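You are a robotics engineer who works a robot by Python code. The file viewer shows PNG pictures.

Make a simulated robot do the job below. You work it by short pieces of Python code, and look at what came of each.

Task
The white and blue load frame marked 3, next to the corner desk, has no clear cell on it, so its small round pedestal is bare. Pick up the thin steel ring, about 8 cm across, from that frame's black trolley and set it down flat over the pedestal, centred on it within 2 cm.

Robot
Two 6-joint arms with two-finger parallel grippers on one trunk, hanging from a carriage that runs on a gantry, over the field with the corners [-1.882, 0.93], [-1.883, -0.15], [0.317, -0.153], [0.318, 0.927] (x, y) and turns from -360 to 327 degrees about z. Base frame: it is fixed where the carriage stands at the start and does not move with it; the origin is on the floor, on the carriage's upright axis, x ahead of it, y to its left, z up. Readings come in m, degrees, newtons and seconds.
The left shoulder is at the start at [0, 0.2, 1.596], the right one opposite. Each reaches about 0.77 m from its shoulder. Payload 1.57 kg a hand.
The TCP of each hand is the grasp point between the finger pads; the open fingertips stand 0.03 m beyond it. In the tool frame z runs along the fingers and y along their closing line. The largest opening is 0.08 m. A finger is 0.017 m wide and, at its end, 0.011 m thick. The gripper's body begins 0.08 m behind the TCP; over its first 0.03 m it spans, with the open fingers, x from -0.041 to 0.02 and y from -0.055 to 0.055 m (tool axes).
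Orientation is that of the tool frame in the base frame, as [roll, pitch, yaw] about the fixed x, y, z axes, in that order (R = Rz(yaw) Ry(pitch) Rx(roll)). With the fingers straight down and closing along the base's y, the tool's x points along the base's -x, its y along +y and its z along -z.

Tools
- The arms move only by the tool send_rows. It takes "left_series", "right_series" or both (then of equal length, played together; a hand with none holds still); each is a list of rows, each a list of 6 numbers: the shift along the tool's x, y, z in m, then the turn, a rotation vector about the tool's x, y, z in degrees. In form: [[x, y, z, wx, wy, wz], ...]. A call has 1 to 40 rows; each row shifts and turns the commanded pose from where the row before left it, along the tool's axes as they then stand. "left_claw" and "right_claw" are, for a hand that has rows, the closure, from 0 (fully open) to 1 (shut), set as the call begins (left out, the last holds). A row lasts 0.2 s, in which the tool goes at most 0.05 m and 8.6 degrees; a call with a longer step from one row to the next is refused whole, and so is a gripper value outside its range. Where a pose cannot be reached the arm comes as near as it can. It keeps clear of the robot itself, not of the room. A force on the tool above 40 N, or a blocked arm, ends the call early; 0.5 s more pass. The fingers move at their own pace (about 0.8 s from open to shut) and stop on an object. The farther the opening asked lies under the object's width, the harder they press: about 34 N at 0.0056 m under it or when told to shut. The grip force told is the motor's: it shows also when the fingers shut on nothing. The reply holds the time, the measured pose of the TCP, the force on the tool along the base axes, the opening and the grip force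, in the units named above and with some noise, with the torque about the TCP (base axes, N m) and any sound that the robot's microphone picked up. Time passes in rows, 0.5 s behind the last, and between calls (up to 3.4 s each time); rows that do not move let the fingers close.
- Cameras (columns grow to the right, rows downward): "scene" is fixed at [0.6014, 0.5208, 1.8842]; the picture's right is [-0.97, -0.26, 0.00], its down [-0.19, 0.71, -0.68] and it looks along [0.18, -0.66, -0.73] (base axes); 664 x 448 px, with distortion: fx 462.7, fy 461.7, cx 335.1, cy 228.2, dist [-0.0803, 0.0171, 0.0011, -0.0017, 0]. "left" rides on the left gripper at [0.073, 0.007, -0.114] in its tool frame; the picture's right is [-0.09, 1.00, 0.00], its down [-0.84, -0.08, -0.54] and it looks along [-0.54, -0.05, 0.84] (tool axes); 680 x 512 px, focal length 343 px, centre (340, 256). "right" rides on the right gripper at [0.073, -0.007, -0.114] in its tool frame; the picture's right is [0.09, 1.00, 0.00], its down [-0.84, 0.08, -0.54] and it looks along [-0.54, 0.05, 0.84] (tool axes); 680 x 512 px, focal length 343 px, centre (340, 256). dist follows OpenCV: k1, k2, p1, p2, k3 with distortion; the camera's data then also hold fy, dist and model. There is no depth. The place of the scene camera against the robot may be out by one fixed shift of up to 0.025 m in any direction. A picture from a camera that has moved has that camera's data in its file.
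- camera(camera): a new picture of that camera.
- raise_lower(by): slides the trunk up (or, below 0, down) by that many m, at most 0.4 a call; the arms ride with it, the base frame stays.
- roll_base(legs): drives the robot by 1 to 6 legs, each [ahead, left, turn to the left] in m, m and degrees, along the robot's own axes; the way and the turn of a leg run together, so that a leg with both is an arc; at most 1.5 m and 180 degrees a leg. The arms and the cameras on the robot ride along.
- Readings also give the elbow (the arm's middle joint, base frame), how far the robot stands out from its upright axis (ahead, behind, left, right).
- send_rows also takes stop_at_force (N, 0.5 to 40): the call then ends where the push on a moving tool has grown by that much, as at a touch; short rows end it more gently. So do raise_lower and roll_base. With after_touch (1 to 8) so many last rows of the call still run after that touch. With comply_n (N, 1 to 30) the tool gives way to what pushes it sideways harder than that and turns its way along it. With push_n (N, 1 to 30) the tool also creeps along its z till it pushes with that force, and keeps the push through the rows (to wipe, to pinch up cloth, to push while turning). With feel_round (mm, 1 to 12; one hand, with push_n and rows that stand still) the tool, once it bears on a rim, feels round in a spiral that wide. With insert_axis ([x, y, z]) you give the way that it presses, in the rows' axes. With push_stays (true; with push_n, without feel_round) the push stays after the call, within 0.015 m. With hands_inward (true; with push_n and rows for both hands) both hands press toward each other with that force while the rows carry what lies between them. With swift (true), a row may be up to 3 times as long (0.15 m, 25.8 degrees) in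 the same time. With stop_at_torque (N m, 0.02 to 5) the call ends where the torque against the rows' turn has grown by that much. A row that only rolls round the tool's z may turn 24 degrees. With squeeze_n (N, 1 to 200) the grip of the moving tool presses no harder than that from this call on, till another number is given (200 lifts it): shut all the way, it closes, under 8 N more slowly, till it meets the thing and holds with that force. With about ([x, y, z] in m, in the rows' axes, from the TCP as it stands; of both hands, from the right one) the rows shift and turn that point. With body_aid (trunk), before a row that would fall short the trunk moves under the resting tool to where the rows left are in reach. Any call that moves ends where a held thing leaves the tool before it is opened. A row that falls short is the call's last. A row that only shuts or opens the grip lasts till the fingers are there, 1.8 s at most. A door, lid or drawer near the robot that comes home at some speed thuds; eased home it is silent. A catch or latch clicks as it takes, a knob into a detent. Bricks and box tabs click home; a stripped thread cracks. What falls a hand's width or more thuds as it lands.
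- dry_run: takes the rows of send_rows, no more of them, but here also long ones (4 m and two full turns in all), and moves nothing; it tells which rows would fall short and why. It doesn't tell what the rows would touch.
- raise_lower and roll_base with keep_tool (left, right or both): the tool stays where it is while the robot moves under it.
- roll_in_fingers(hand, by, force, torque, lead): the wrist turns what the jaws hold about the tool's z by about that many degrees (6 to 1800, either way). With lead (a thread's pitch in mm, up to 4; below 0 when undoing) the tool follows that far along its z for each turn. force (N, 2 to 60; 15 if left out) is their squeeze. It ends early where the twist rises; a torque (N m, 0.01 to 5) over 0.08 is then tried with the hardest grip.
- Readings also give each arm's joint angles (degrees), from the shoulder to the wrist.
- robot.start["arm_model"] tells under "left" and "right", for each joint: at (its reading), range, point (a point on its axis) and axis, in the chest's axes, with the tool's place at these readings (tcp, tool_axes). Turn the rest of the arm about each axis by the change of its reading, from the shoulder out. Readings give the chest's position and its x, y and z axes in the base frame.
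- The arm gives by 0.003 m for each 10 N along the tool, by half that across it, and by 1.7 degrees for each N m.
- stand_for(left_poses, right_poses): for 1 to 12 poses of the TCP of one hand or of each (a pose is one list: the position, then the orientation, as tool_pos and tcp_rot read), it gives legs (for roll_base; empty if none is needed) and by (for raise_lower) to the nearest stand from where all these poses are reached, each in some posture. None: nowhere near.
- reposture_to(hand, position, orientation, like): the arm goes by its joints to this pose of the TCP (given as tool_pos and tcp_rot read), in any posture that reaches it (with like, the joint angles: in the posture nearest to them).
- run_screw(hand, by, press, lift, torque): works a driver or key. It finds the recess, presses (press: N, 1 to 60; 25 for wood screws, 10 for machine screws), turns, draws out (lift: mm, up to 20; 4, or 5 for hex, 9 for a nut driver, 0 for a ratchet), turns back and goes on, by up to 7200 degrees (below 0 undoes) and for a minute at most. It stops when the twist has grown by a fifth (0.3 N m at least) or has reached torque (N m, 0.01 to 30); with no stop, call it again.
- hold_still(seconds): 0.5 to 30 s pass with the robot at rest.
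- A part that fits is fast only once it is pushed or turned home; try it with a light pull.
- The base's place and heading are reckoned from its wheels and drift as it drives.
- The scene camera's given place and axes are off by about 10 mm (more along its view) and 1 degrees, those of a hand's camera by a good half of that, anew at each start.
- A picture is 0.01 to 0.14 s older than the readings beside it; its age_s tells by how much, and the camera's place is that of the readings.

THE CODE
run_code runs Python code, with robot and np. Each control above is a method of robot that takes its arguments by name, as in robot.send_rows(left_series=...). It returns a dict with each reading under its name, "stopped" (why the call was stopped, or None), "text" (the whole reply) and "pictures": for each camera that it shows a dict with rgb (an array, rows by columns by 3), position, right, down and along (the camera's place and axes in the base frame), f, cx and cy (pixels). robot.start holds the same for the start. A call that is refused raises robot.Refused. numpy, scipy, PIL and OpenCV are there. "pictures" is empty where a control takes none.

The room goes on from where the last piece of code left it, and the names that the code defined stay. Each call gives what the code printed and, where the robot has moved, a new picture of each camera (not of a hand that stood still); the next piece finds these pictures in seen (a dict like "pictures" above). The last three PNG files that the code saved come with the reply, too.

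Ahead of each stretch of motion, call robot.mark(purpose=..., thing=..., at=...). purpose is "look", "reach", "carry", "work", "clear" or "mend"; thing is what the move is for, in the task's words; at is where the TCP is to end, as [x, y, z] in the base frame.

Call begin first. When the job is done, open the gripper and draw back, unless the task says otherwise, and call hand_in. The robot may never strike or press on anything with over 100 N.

Request:
begin()

```text
The code runs in /workdir/runs/start0.
time: 0.0
left_tool_pos: [0.2723, 0.0346, 0.936]
left_tcp_rot: [-180.0, -0.2, 180.0]
left_ft_force: [-0.7, -0.2, -0.5]
left_ft_torque: [0.01, -0.02, 0.01]
left_grip_width: 0.0802
left_finger_force: 0.0
left_joint angles: [-31.3, 24.3, 0.0, 27.3, 0.0, -51.6, 31.3]
left_elbow: [0.1348, 0.1179, 1.3339]
right_tool_pos: [0.3628, -0.2656, 0.9749]
right_tcp_rot: [-180.0, -0.1, 180.0]
right_ft_force: [-0.8, -0.3, 0.3]
right_ft_torque: [-0.02, -0.01, -0.01]
right_grip_width: 0.0802
right_finger_force: 0.1
right_joint angles: [10.3, 33.6, 0.0, 21.4, 0.0, -55.0, -10.3]
right_elbow: [0.1931, -0.2347, 1.3618]
trunk travel left (down, up): [-0.595, 0.041]
robot x, y, heading: [-0.0011, 0.0006, -0.1]
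stands out: [0.407, 0.094, 0.286, 0.321]
chest position: [-0.0003, 0.0002, 1.5963]
chest axes: [[1.0, 0.0, 0.0], [0.0, 1.0, 0.0], [0.0, 0.0, 1.0]]
at 0 s; pictures: scene, right, left
```

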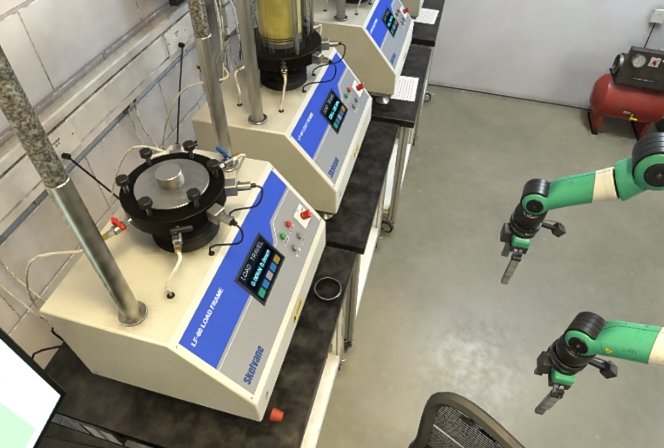

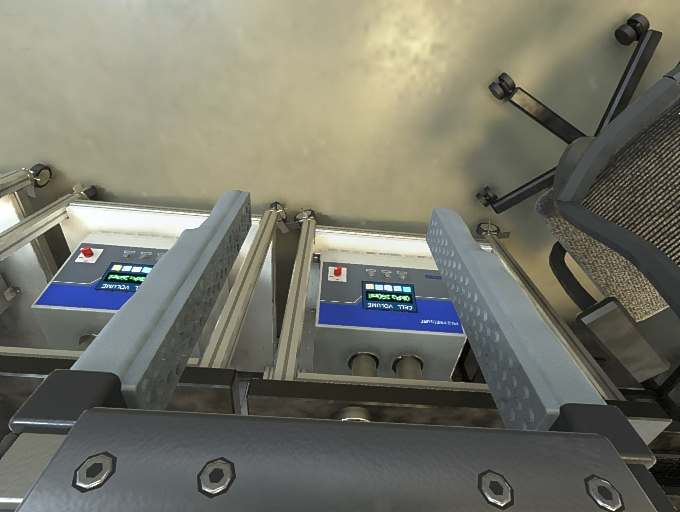

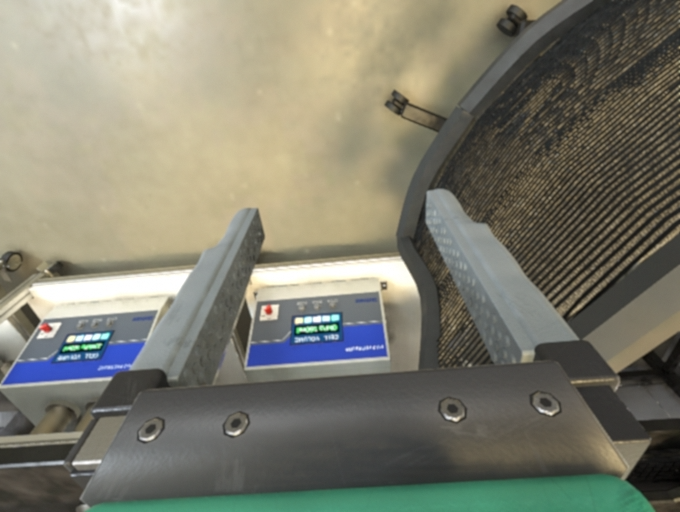

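```python
import json
from PIL import Image
s=robot.start
for k,v in s.items():
    if k not in('pictures','text'): print(k,v)
for c,p in s['pictures'].items():
    print(c,{k:v for k,v in p.items() if k!='rgb'})
im=s['pictures']['scene']['rgb']
Image.fromarray(im).resize((1992,1344),Image.LANCZOS).save('scene_big.png')
Image.fromarray(im[240:340,280:380]).resize((1000,1000),Image.BICUBIC).save('ring.png')
Image.fromarray(im[120:270,90:270]).resize((1260,1050),Image.BICUBIC).save('ped.png')
```

```text
stopped None
time 0.0
left_tool_pos [0.2723, 0.0346, 0.936]
left_tcp_rot [-180.0, -0.2, 180.0]
left_ft_force [-0.7, -0.2, -0.5]
left_ft_torque [0.01, -0.02, 0.01]
left_grip_width 0.0802
left_finger_force 0.0
left_joint angles [-31.3, 24.3, 0.0, 27.3, 0.0, -51.6, 31.3]
left_elbow [0.1348, 0.1179, 1.3339]
right_tool_pos [0.3628, -0.2656, 0.9749]
right_tcp_rot [-180.0, -0.1, 180.0]
right_ft_force [-0.8, -0.3, 0.3]
right_ft_torque [-0.02, -0.01, -0.01]
right_grip_width 0.0802
right_finger_force 0.1
right_joint angles [10.3, 33.6, 0.0, 21.4, 0.0, -55.0, -10.3]
right_elbow [0.1931, -0.2347, 1.3618]
trunk travel left (down, up) [-0.595, 0.041]
robot x, y, heading [-0.0011, 0.0006, -0.1]
stands out [0.407, 0.094, 0.286, 0.321]
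chest position [-0.0003, 0.0002, 1.5963]
chest axes [[1.0, 0.0, 0.0], [0.0, 1.0, 0.0], [0.0, 0.0, 1.0]]
arm_model {'left': {'at': [-31.26, 24.35, 0.0, 27.3, 0.01, -51.64, 31.25], 'range': [[-107.0, 107.0], [-66.0, 124.0], [0.0, 0.0], [2.0, 147.0], [-164.0, 164.0], [-55.0, 115.0], [-172.0, 172.0]], 'point': [[0.0, 0.1996, 0.0952], [0.0, 0.1996, 0.0], [0.032, 0.1801, -0.0828], [0.1328, 0.119, -0.2622], [0.1655, 0.0991, -0.3351], [0.2726, 0.0341, -0.4343], [0.2726, 0.0341, -0.5043]], 'axis': [[0.0, 0.0, 1.0], [-0.5189, -0.8548, 0.0], [0.0, 0.0, 0.0], [-0.5189, -0.8548, 0.0], [-0.6704, 0.4069, 0.6205], [-0.5188, -0.8549, 0.0002], [0.0, 0.0002, 1.0]], 'slides': [False, False, False, False, False, False, False], 'tcp': [0.2726, 0.034, -0.6593], 'tool_axes': [[-1.0, -0.0001, 0.0], [-0.0001, 1.0, -0.0002], [0.0, -0.0002, -1.0]]}, 'right': {'at': [10.31, 33.57, 0.0, 21.44, 0.0, -55.0, -10.31], 'range': [[-107.0, 107.0], [-66.0, 124.0], [0.0, 0.0], [2.0, 147.0], [-164.0, 164.0], [-55.0, 115.0], [-172.0, 172.0]], 'point': [[0.0, -0.1996, 0.0952], [0.0, -0.1996, 0.0], [0.0494, -0.2086, -0.0757], [0.1922, -0.2345, -0.2339], [0.234, -0.2421, -0.3044], [0.3628, -0.2656, -0.3961], [0.3628, -0.2656, -0.4661]], 'axis': [[0.0, 0.0, -1.0], [-0.179, -0.9838, 0.0], [0.0, 0.0, 0.0], [-0.179, -0.9838, 0.0], [0.806, -0.1467, -0.5735], [-0.179, -0.9839, 0.0001], [0.0001, -0.0001, -1.0]], 'slides': [False, False, False, False, False, False, False], 'tcp': [0.3628, -0.2656, -0.6211], 'tool_axes': [[-1.0, 0.0, -0.0001], [0.0, 1.0, -0.0001], [0.0001, -0.0001, -1.0]]}}
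scene {'position': array([0.6014, 0.5208, 1.8842]), 'right': array([-0.9656, -0.26  ,  0.    ]), 'down': array([-0.1909,  0.7092, -0.6786]), 'along': array([ 0.1764, -0.6553, -0.7345]), 'f': 462.7, 'cx': 335.1, 'cy': 228.2, 'fy': 461.7, 'dist': array([-0.0803,  0.0171,  0.0011, -0.0017,  0.    ]), 'model': 'radial', 'age_s': 0.07}
right {'position': array([ 0.2891, -0.2719,  1.0886]), 'right': array([-9.210e-02,  9.957e-01, -9.000e-04]), 'down': array([0.836 , 0.0778, 0.5433]), 'along': array([ 0.5411,  0.0493, -0.8395]), 'f': 342.8, 'cx': 340.0, 'cy': 256.0, 'age_s': 0.072}
left {'position': array([0.2004, 0.0411, 1.0518]), 'right': array([0.0923, 0.9958, 0.0015]), 'down': array([ 0.8369, -0.0784,  0.5417]), 'along': array([ 0.5395, -0.0489, -0.8406]), 'f': 342.8, 'cx': 340.0, 'cy': 256.0, 'age_s': 0.065}
at 0 s; pictures: scene_big.png, ring.png, ped.png
```

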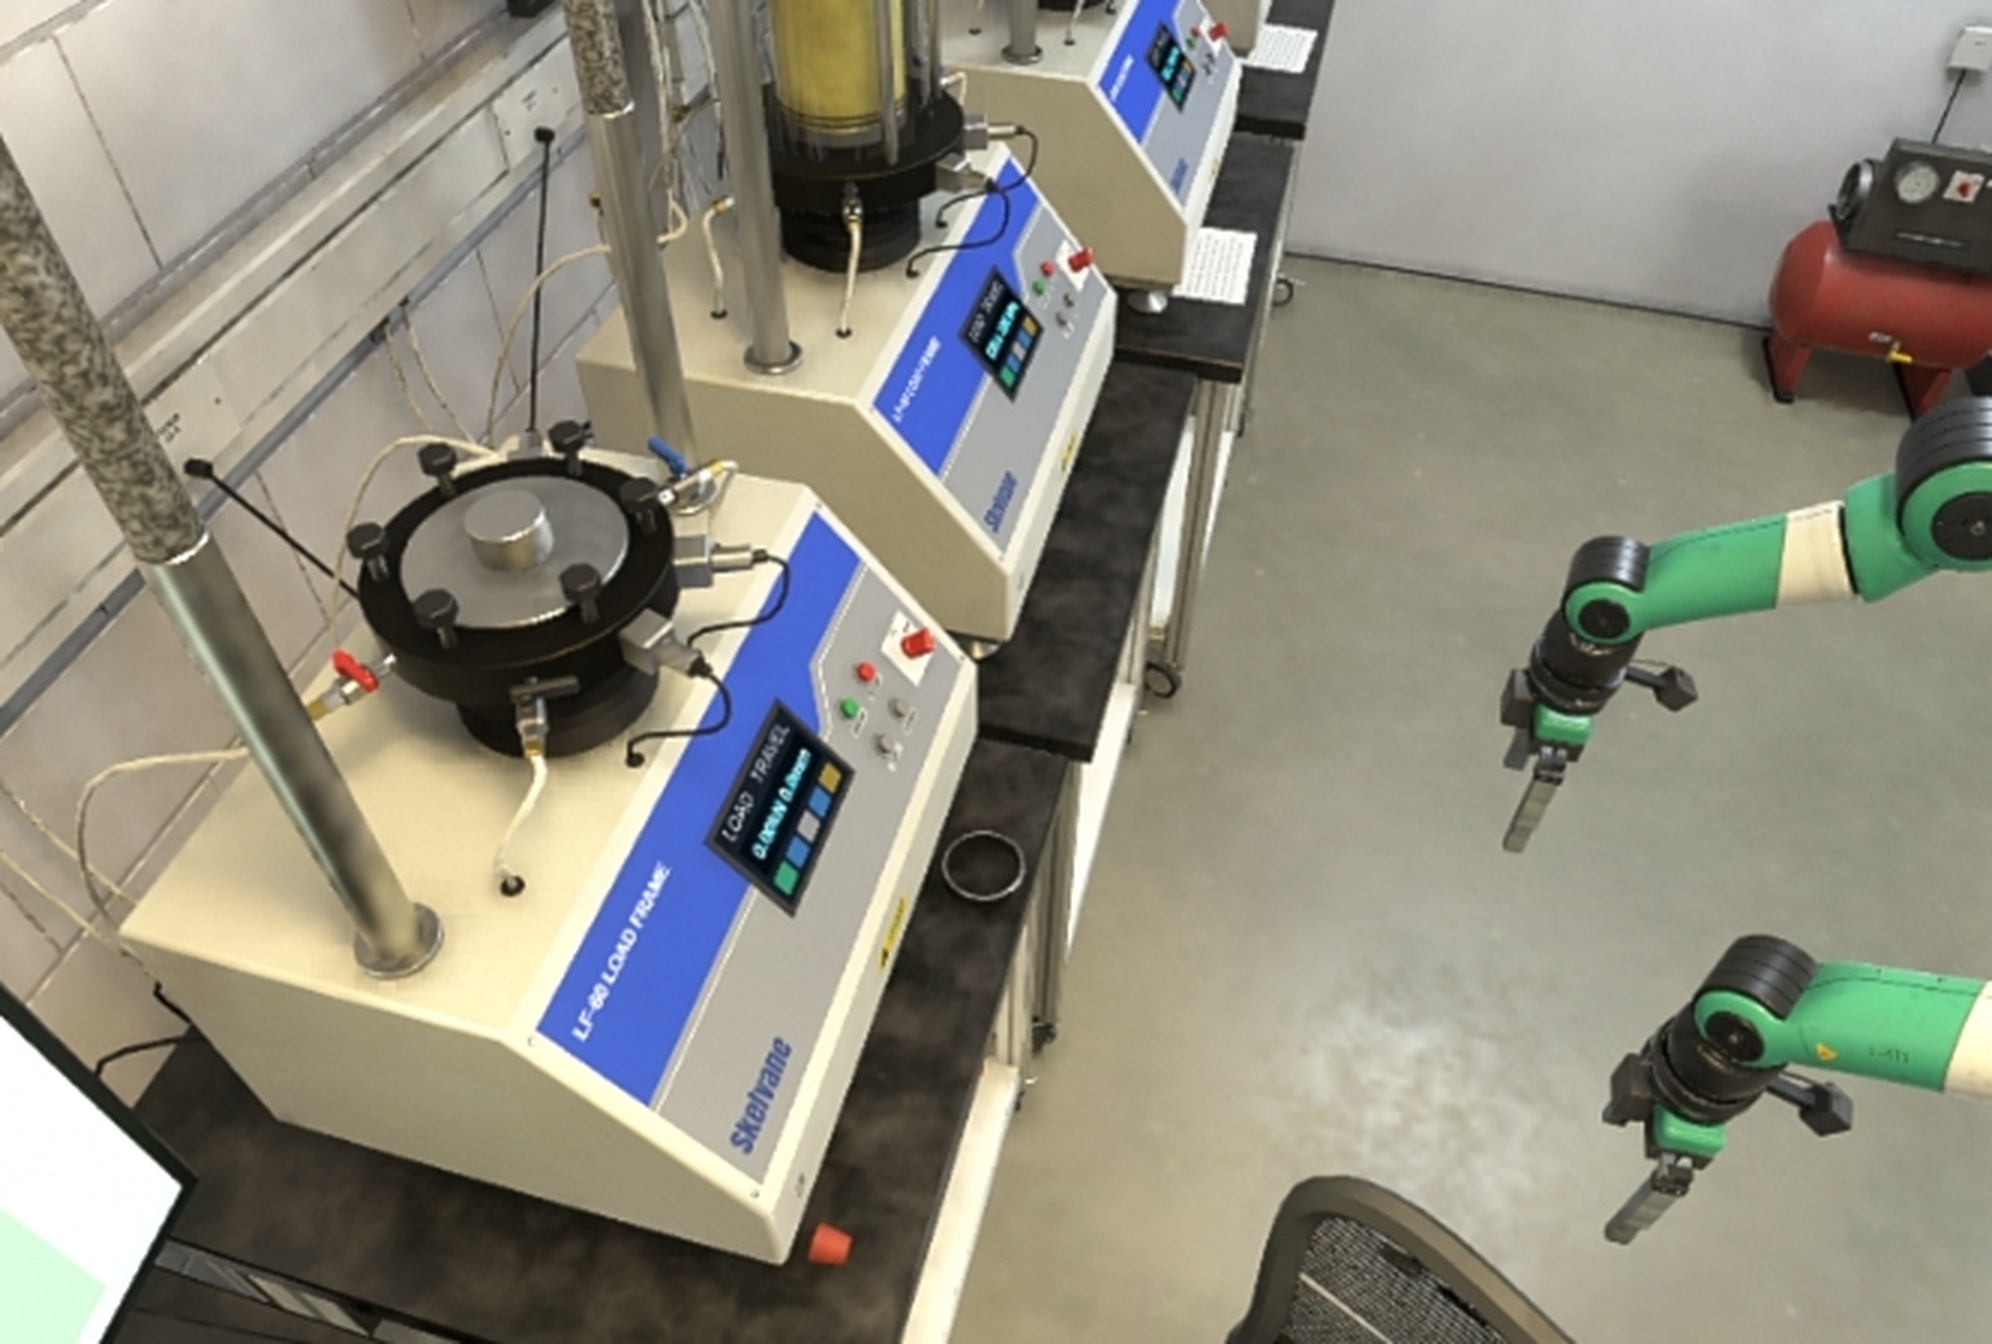

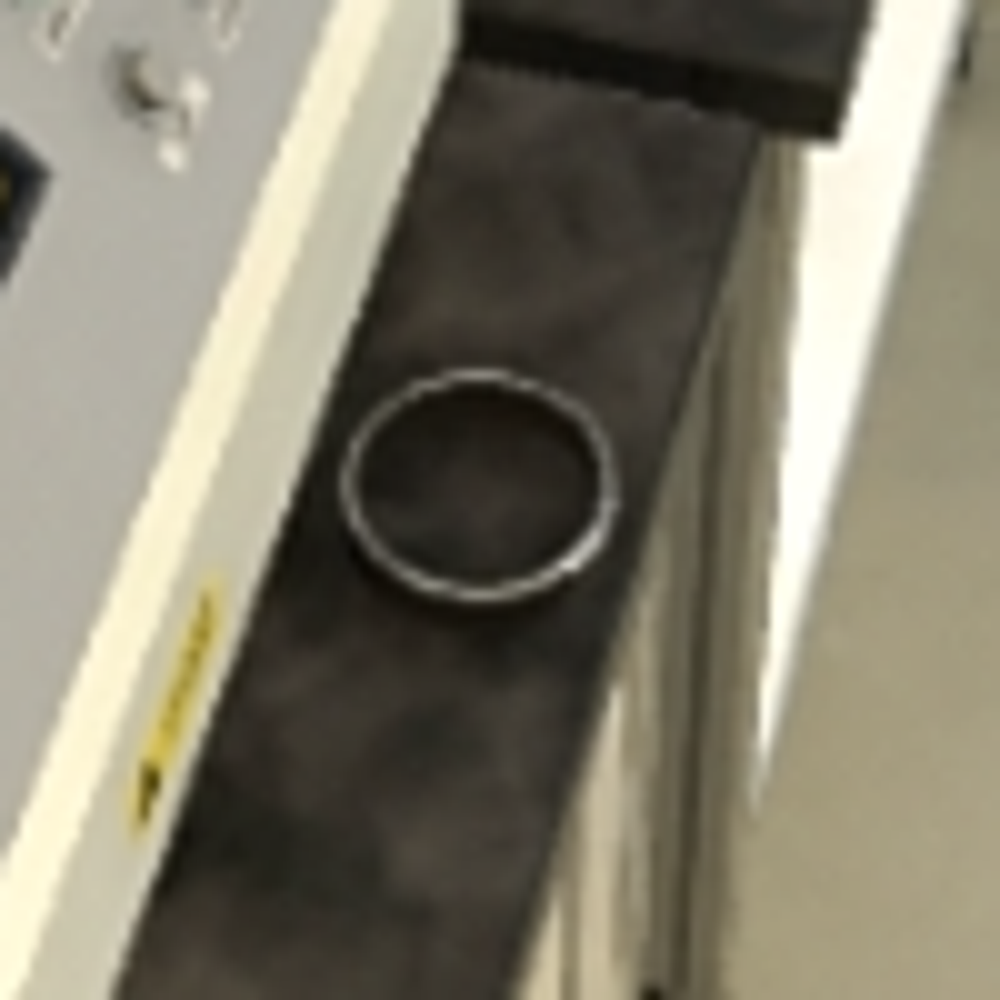

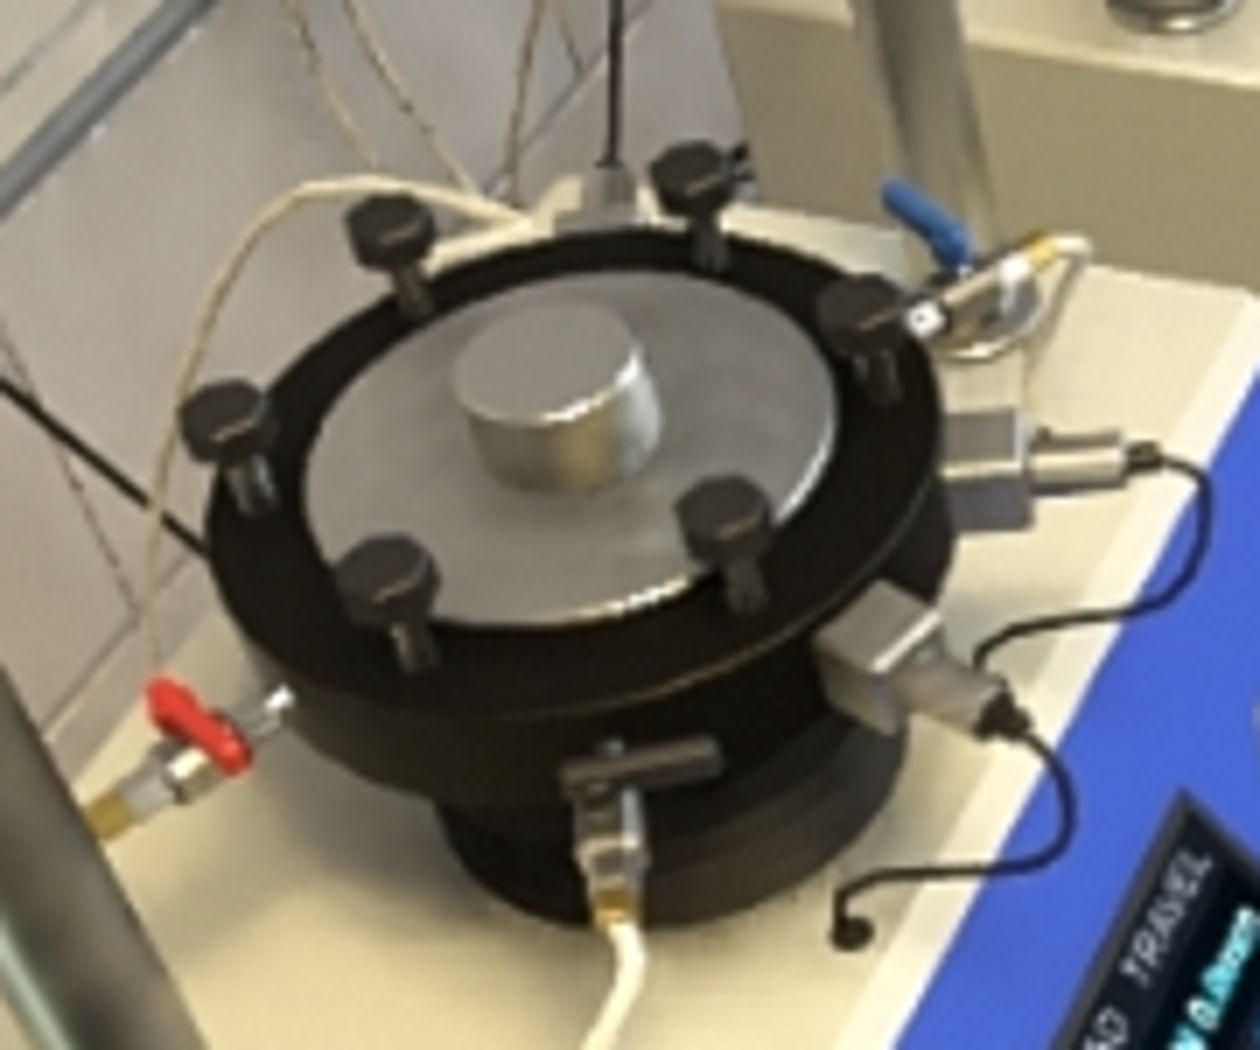

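```python
import cv2
from scipy.spatial.transform import Rotation as Rot
def ray(p,u,v):
    if 'dist' in p:
        K=np.array([[p['f'],0,p['cx']],[0,p.get('fy',p['f']),p['cy']],[0,0,1]])
        x,y=cv2.undistortPoints(np.array([[[u,v]]],float),K,np.array(p['dist']))[0,0]
    else:
        x,y=(u-p['cx'])/p['f'],(v-p['cy'])/p['f']
    d=np.array(p['along'])+x*np.array(p['right'])+y*np.array(p['down'])
    return np.array(p['position']),d/np.linalg.norm(d)
def proj(p,P):
    P=np.atleast_2d(P)-np.array(p['position'])
    X=np.stack([P@p['right'],P@p['down'],P@p['along']],1)
    x,y=X[:,0]/X[:,2],X[:,1]/X[:,2]
    if 'dist' in p:
        k1,k2,p1,p2,k3=p['dist'];r2=x*x+y*y
        f=1+k1*r2+k2*r2**2+k3*r2**3
        x,y=x*f+2*p1*x*y+p2*(r2+2*x*x),y*f+p1*(r2+2*y*y)+2*p2*x*y
    return np.stack([p['cx']+p['f']*x,p['cy']+p.get('fy',p['f'])*y],1)
def atz(p,u,v,z):
    o,d=ray(p,u,v);return o+d*(z-o[2])/d[2]
def tri(*rs):
    A=np.zeros((3,3));b=np.zeros(3)
    for o,d in rs:
        M=np.eye(3)-np.outer(d,d);A+=M;b+=M@o
    P=np.linalg.solve(A,b)
    return P,[np.linalg.norm(np.cross(P-o,d)) for o,d in rs]
def crop(p,x0,y0,x1,y1,name,sc=None):
    im=p['rgb'] if isinstance(p,dict) else p
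    sc=sc or max(1,int(1200/max(x1-x0,y1-y0)))
    Image.fromarray(im[y0:y1,x0:x1]).resize(((x1-x0)*sc,(y1-y0)*sc),Image.BICUBIC).save(name);print(name,'origin',x0,y0,'scale',sc)
np.set_printoptions(precision=4,suppress=True)
S0=s['pictures']['scene'];R0=s['pictures']['right'];L0=s['pictures']['left']
crop(R0,200,340,500,440,'r0.png')
print(tri(ray(S0,327.5,288.2),ray(R0,355,415)))
for z in (0.7,0.75,0.8,0.85,0.9): 
    a=atz(S0,314,288,z);b=atz(S0,341.3,289,z);print(z,atz(S0,327.5,288.2,z),np.linalg.norm(a-b))
for z in (1.1,1.15,1.2,1.25,1.3,1.35): 
    a=atz(S0,154.5,173,z);b=atz(S0,181.5,169.5,z);print(z,atz(S0,168,171.5,z),np.linalg.norm(a-b))
print(proj(S0,np.array([s['left_tool_pos'],s['right_tool_pos']])-[0,0,0.03]+[0,0.045,0]))
crop(S0,480,160,664,448,'hands.png')
```

```text
r0.png origin 200 340 scale 4
(array([ 0.8165, -0.2137,  0.7708]), [np.float64(0.02024769301497314), np.float64(0.02024769301497299)])
0.7 [ 0.8424 -0.2835  0.7   ] 0.0850897578635812
0.75 [ 0.8322 -0.2495  0.75  ] 0.08149704726302452
0.8 [ 0.822  -0.2155  0.8   ] 0.07790433666246807
0.85 [ 0.8118 -0.1816  0.85  ] 0.07431162606191156
0.9 [ 0.8017 -0.1476  0.9   ] 0.07071891546135486
1.1 [ 1.2676 -0.2615  1.1   ] 0.07037037801593843
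1.15 [ 1.2251 -0.2116  1.15  ] 0.06588361583690625
1.2 [ 1.1826 -0.1618  1.2   ] 0.06139685365787416
1.25 [ 1.1402 -0.1119  1.25  ] 0.05691009147884218
1.3 [ 1.0977 -0.062   1.3   ] 0.052423329299810195
1.35 [ 1.0552 -0.0121  1.35  ] 0.047936567120778116
[[539.2536 423.5769]
 [505.3932 291.4356]]
hands.png origin 480 160 scale 4
at 0 s; pictures: r0.png, hands.png
```

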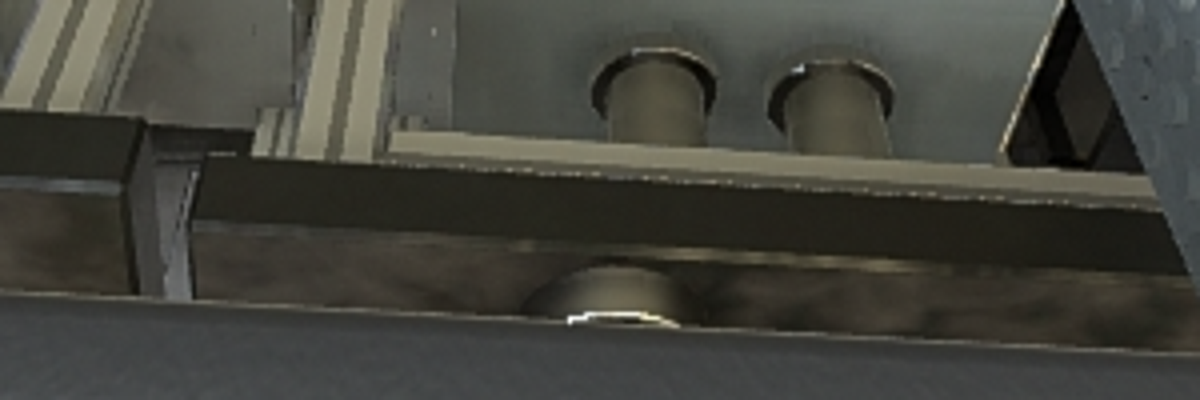

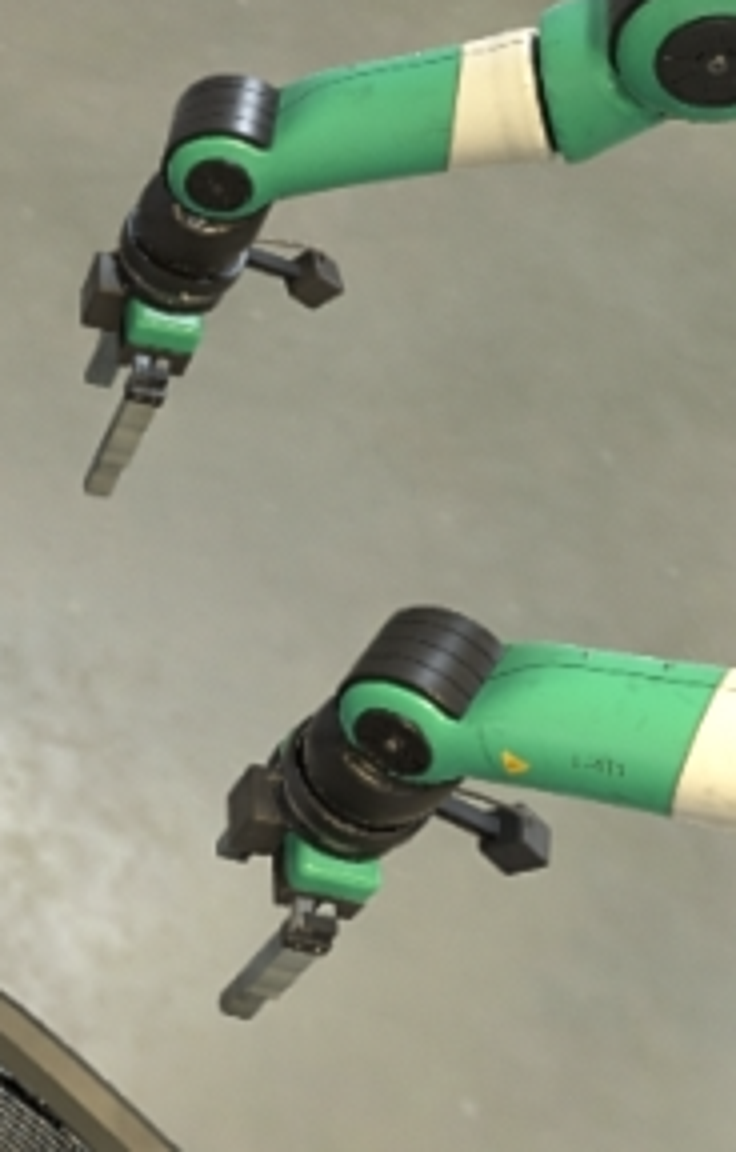

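```python
def avg(cam,n=8):
    ps=[robot.camera(camera=cam)['pictures'][cam] for i in range(n)]
    p=dict(ps[-1]);p['rgb']=np.mean([q['rgb'].astype(float) for q in ps],0).round().astype(np.uint8)
    for k in('position','right','down','along'): p[k]=np.mean([q[k] for q in ps],0)
    return p
S0=avg('scene');R0=avg('right');L0=avg('left')
Image.fromarray(R0['rgb'][::-1,::-1]).resize((1700,1280),Image.LANCZOS).save('R0big.png')
Image.fromarray(L0['rgb'][::-1,::-1]).resize((1700,1280),Image.LANCZOS).save('L0big.png')
crop(S0,240,180,540,448,'s_low.png',5)
print(robot.camera(camera='scene')['text'])
```

```text
s_low.png origin 240 180 scale 5
taken
at 0 s; pictures: R0big.png, L0big.png, s_low.png
```

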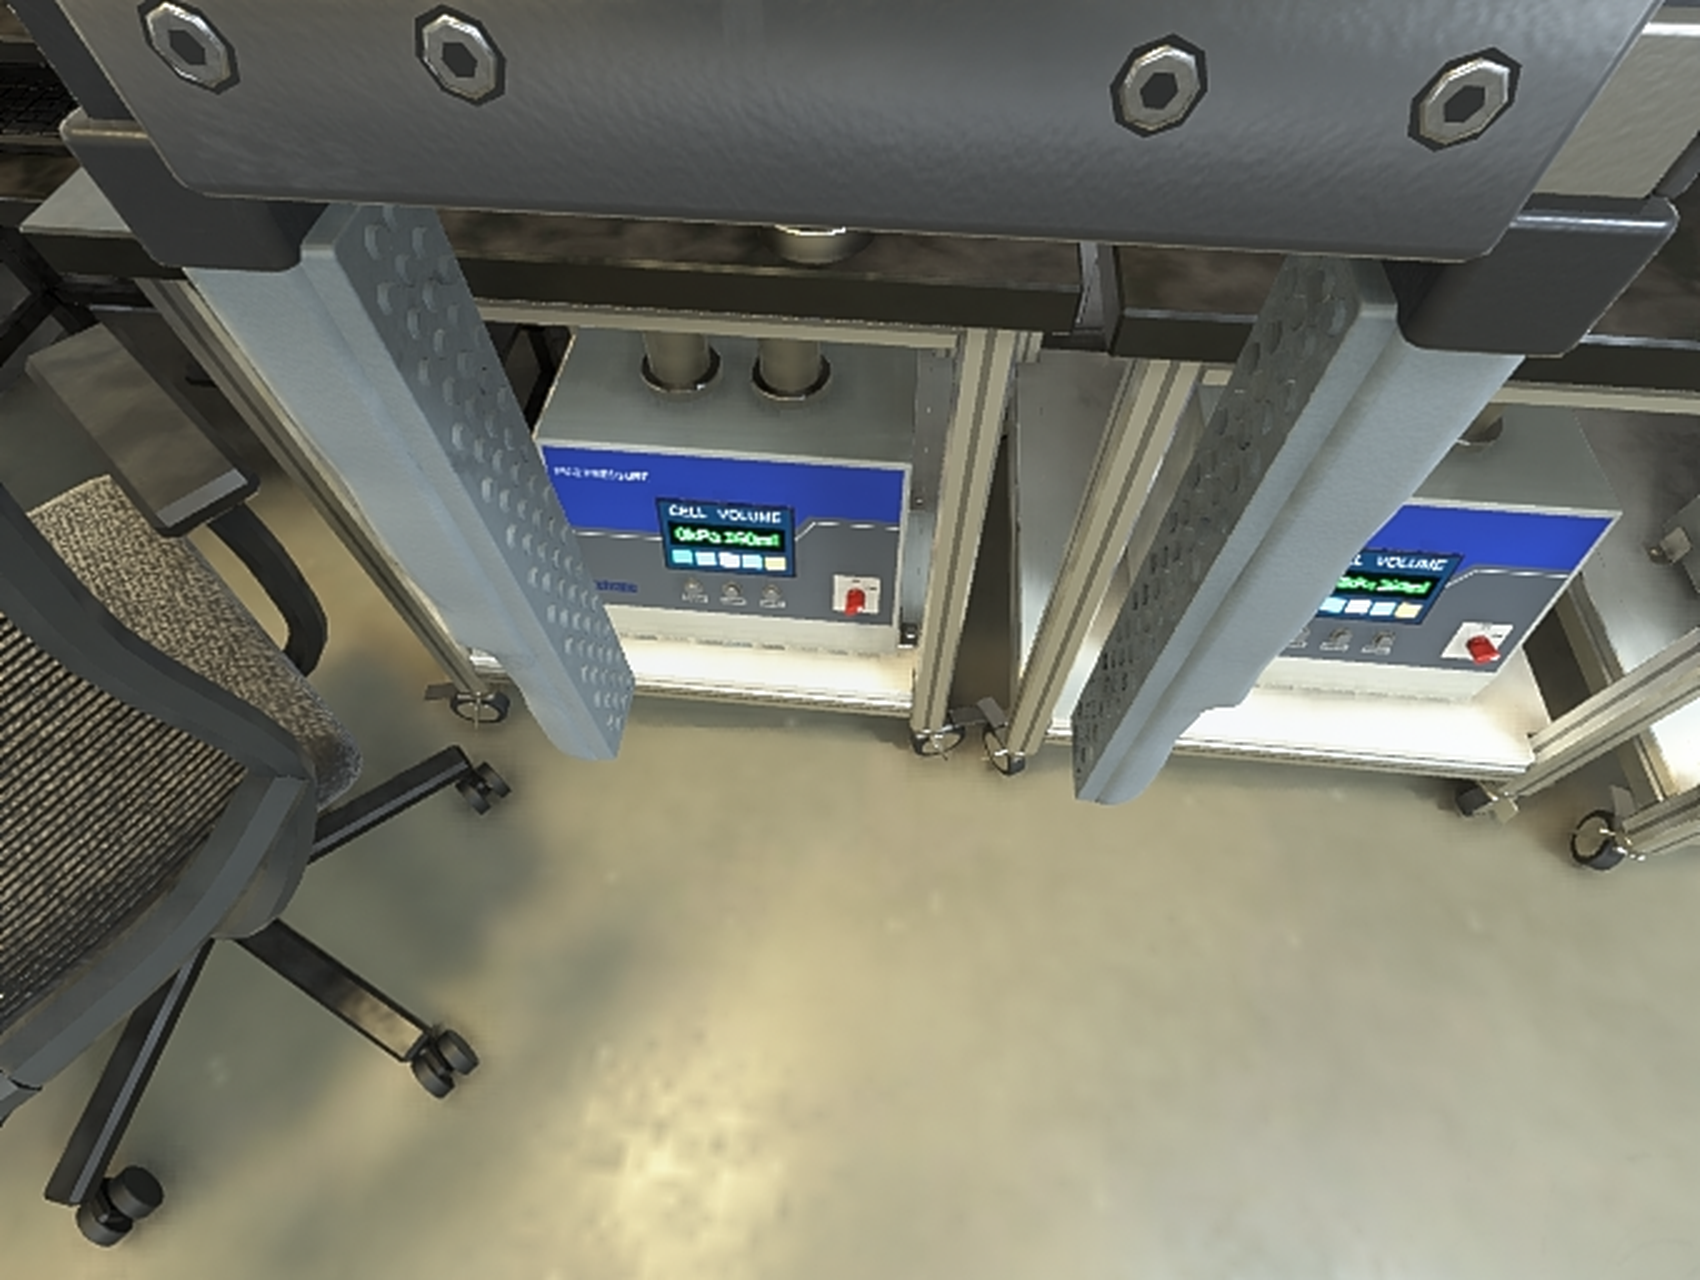

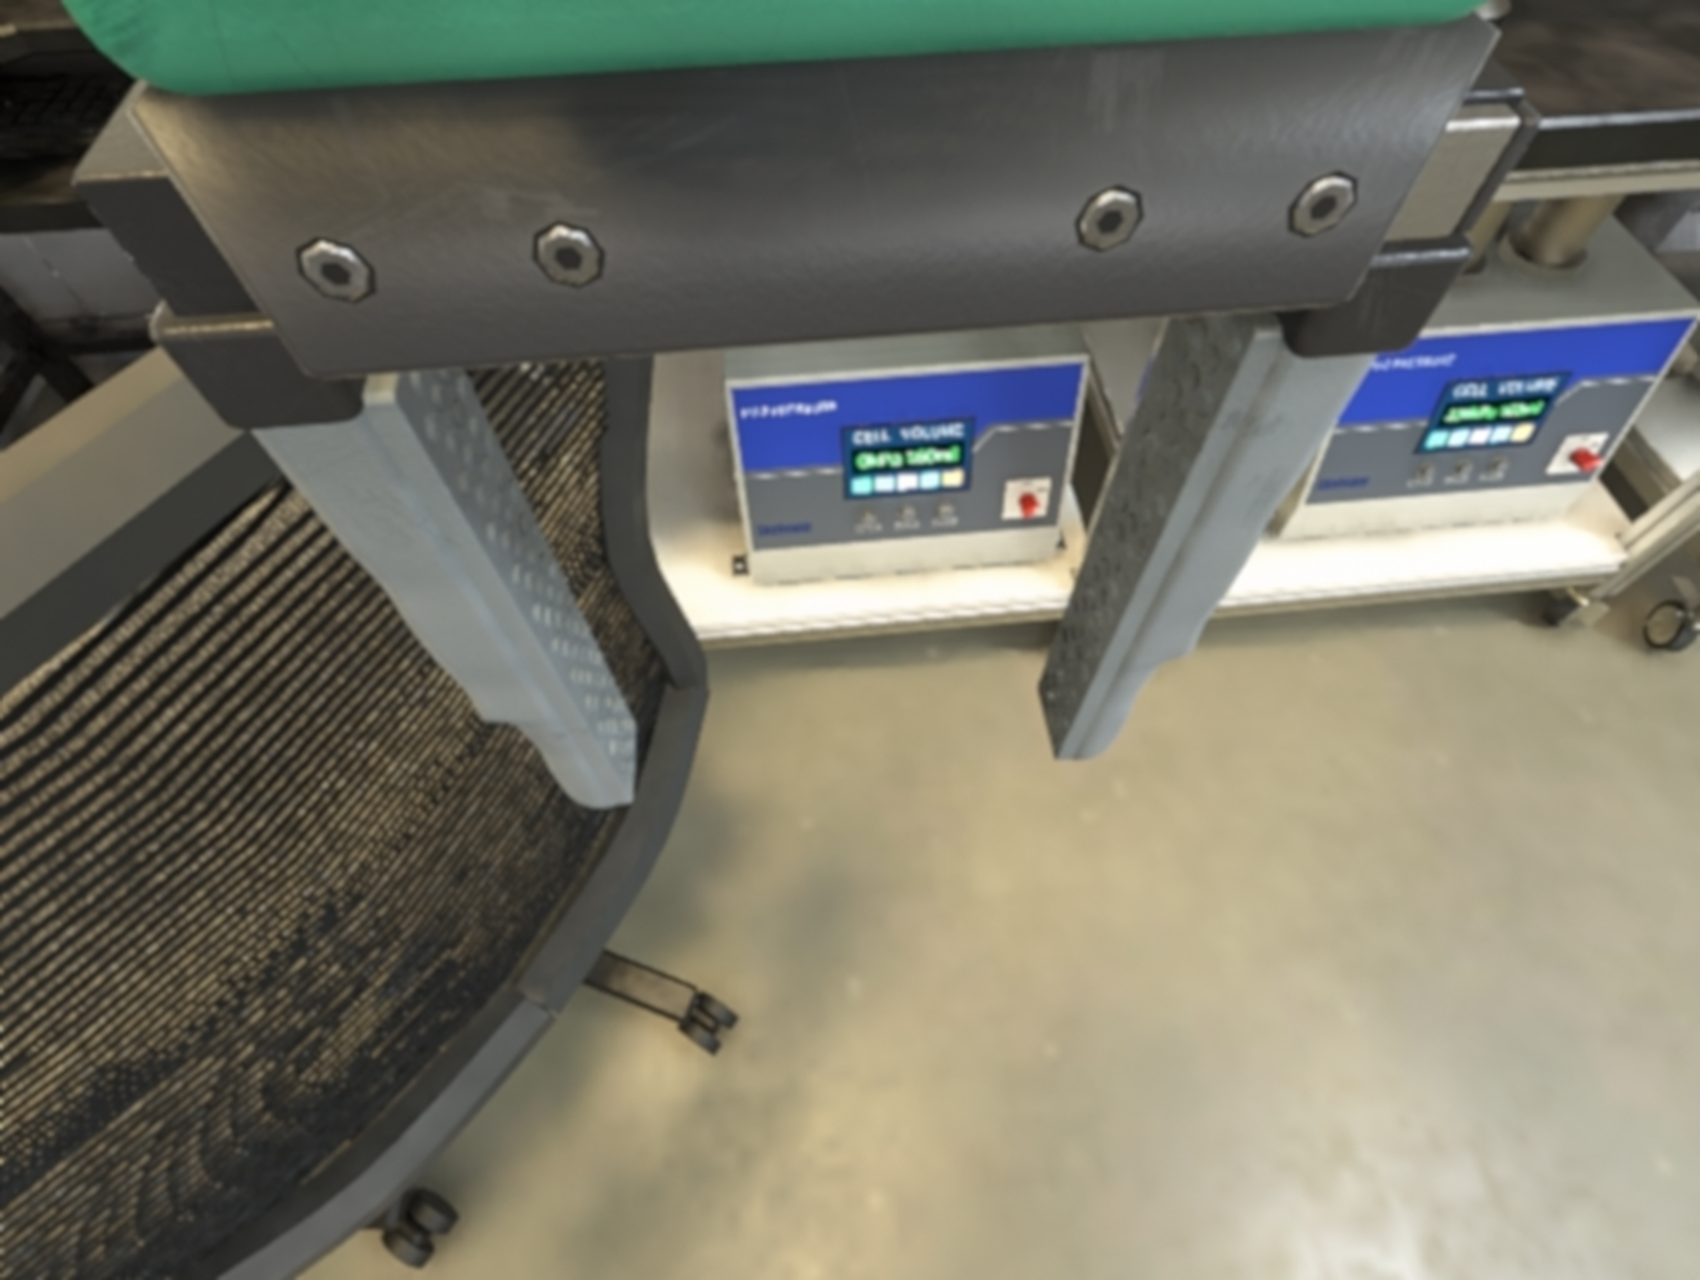

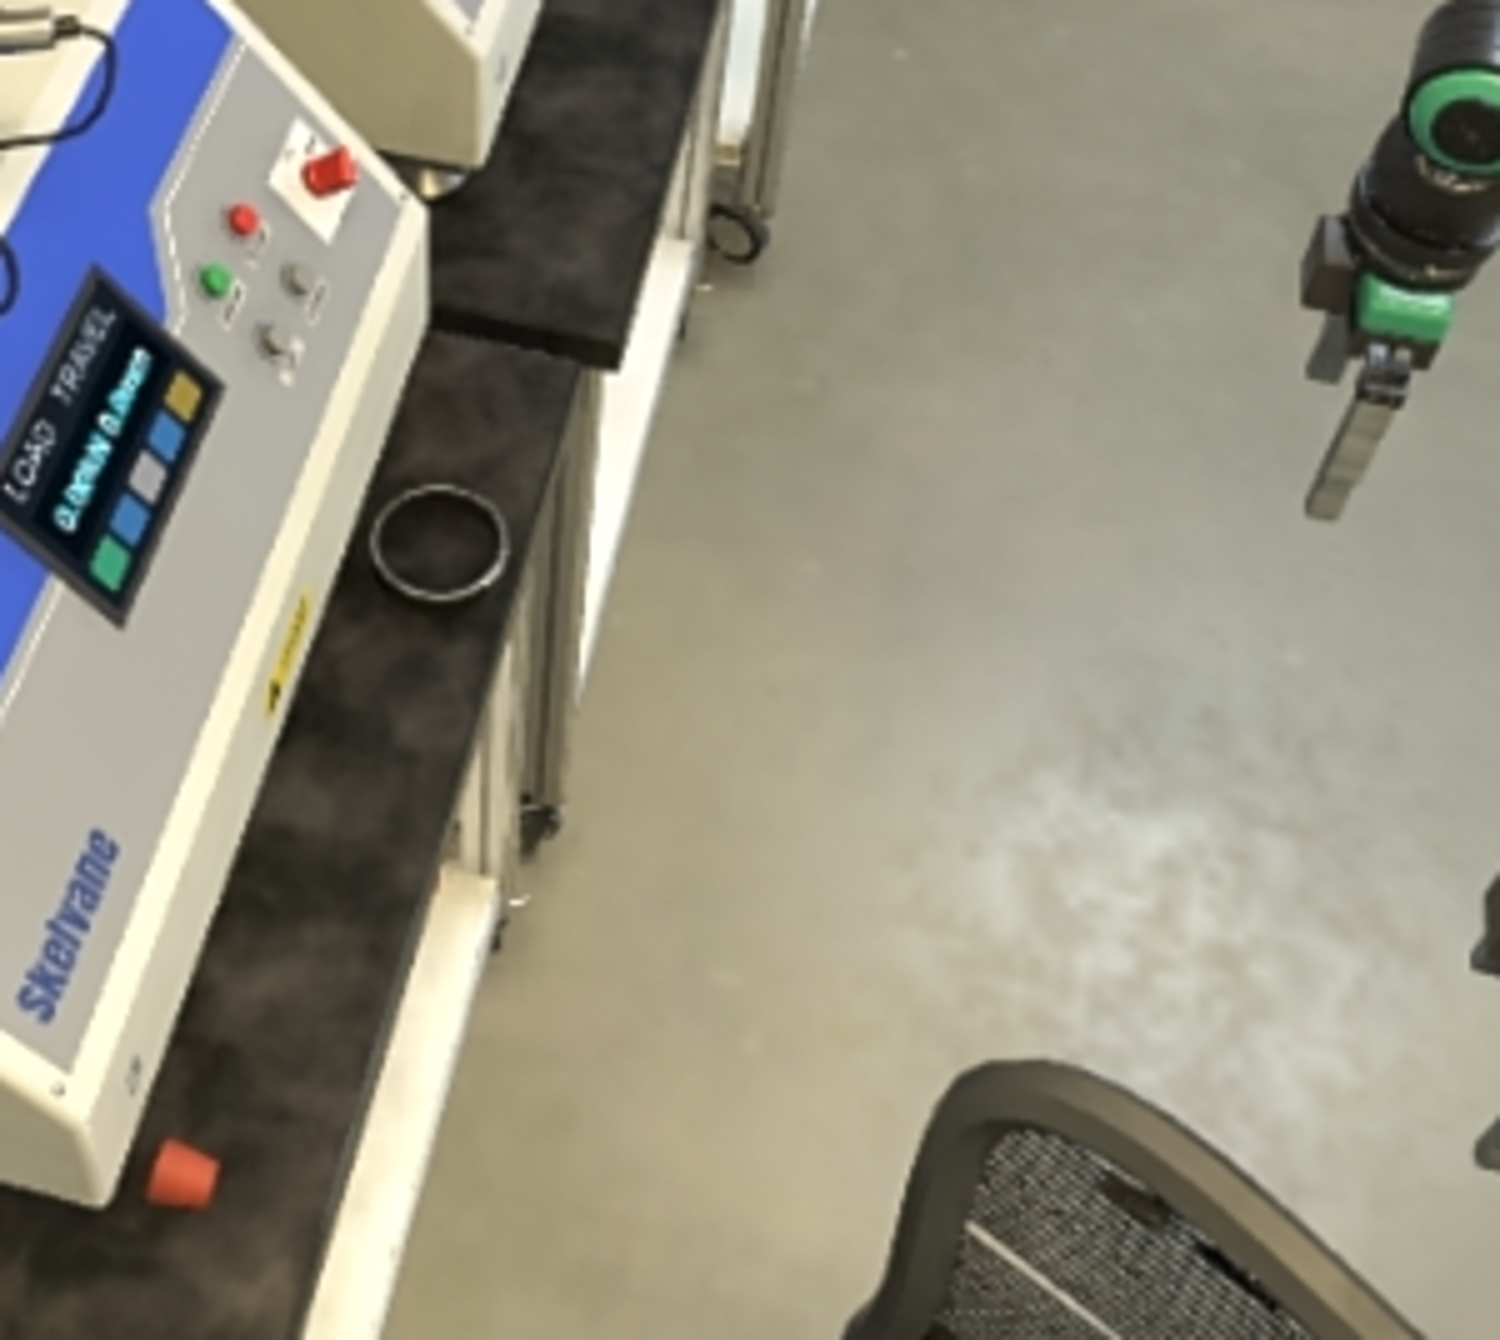

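```python
crop(S0,490,170,580,295,'h1.png',10)
crop(S0,525,300,630,425,'h2.png',10)
crop(S0,20,130,340,448,'fr.png',5)
```

```text
h1.png origin 490 170 scale 10
h2.png origin 525 300 scale 10
fr.png origin 20 130 scale 5
at 0 s; pictures: h1.png, h2.png, fr.png
```

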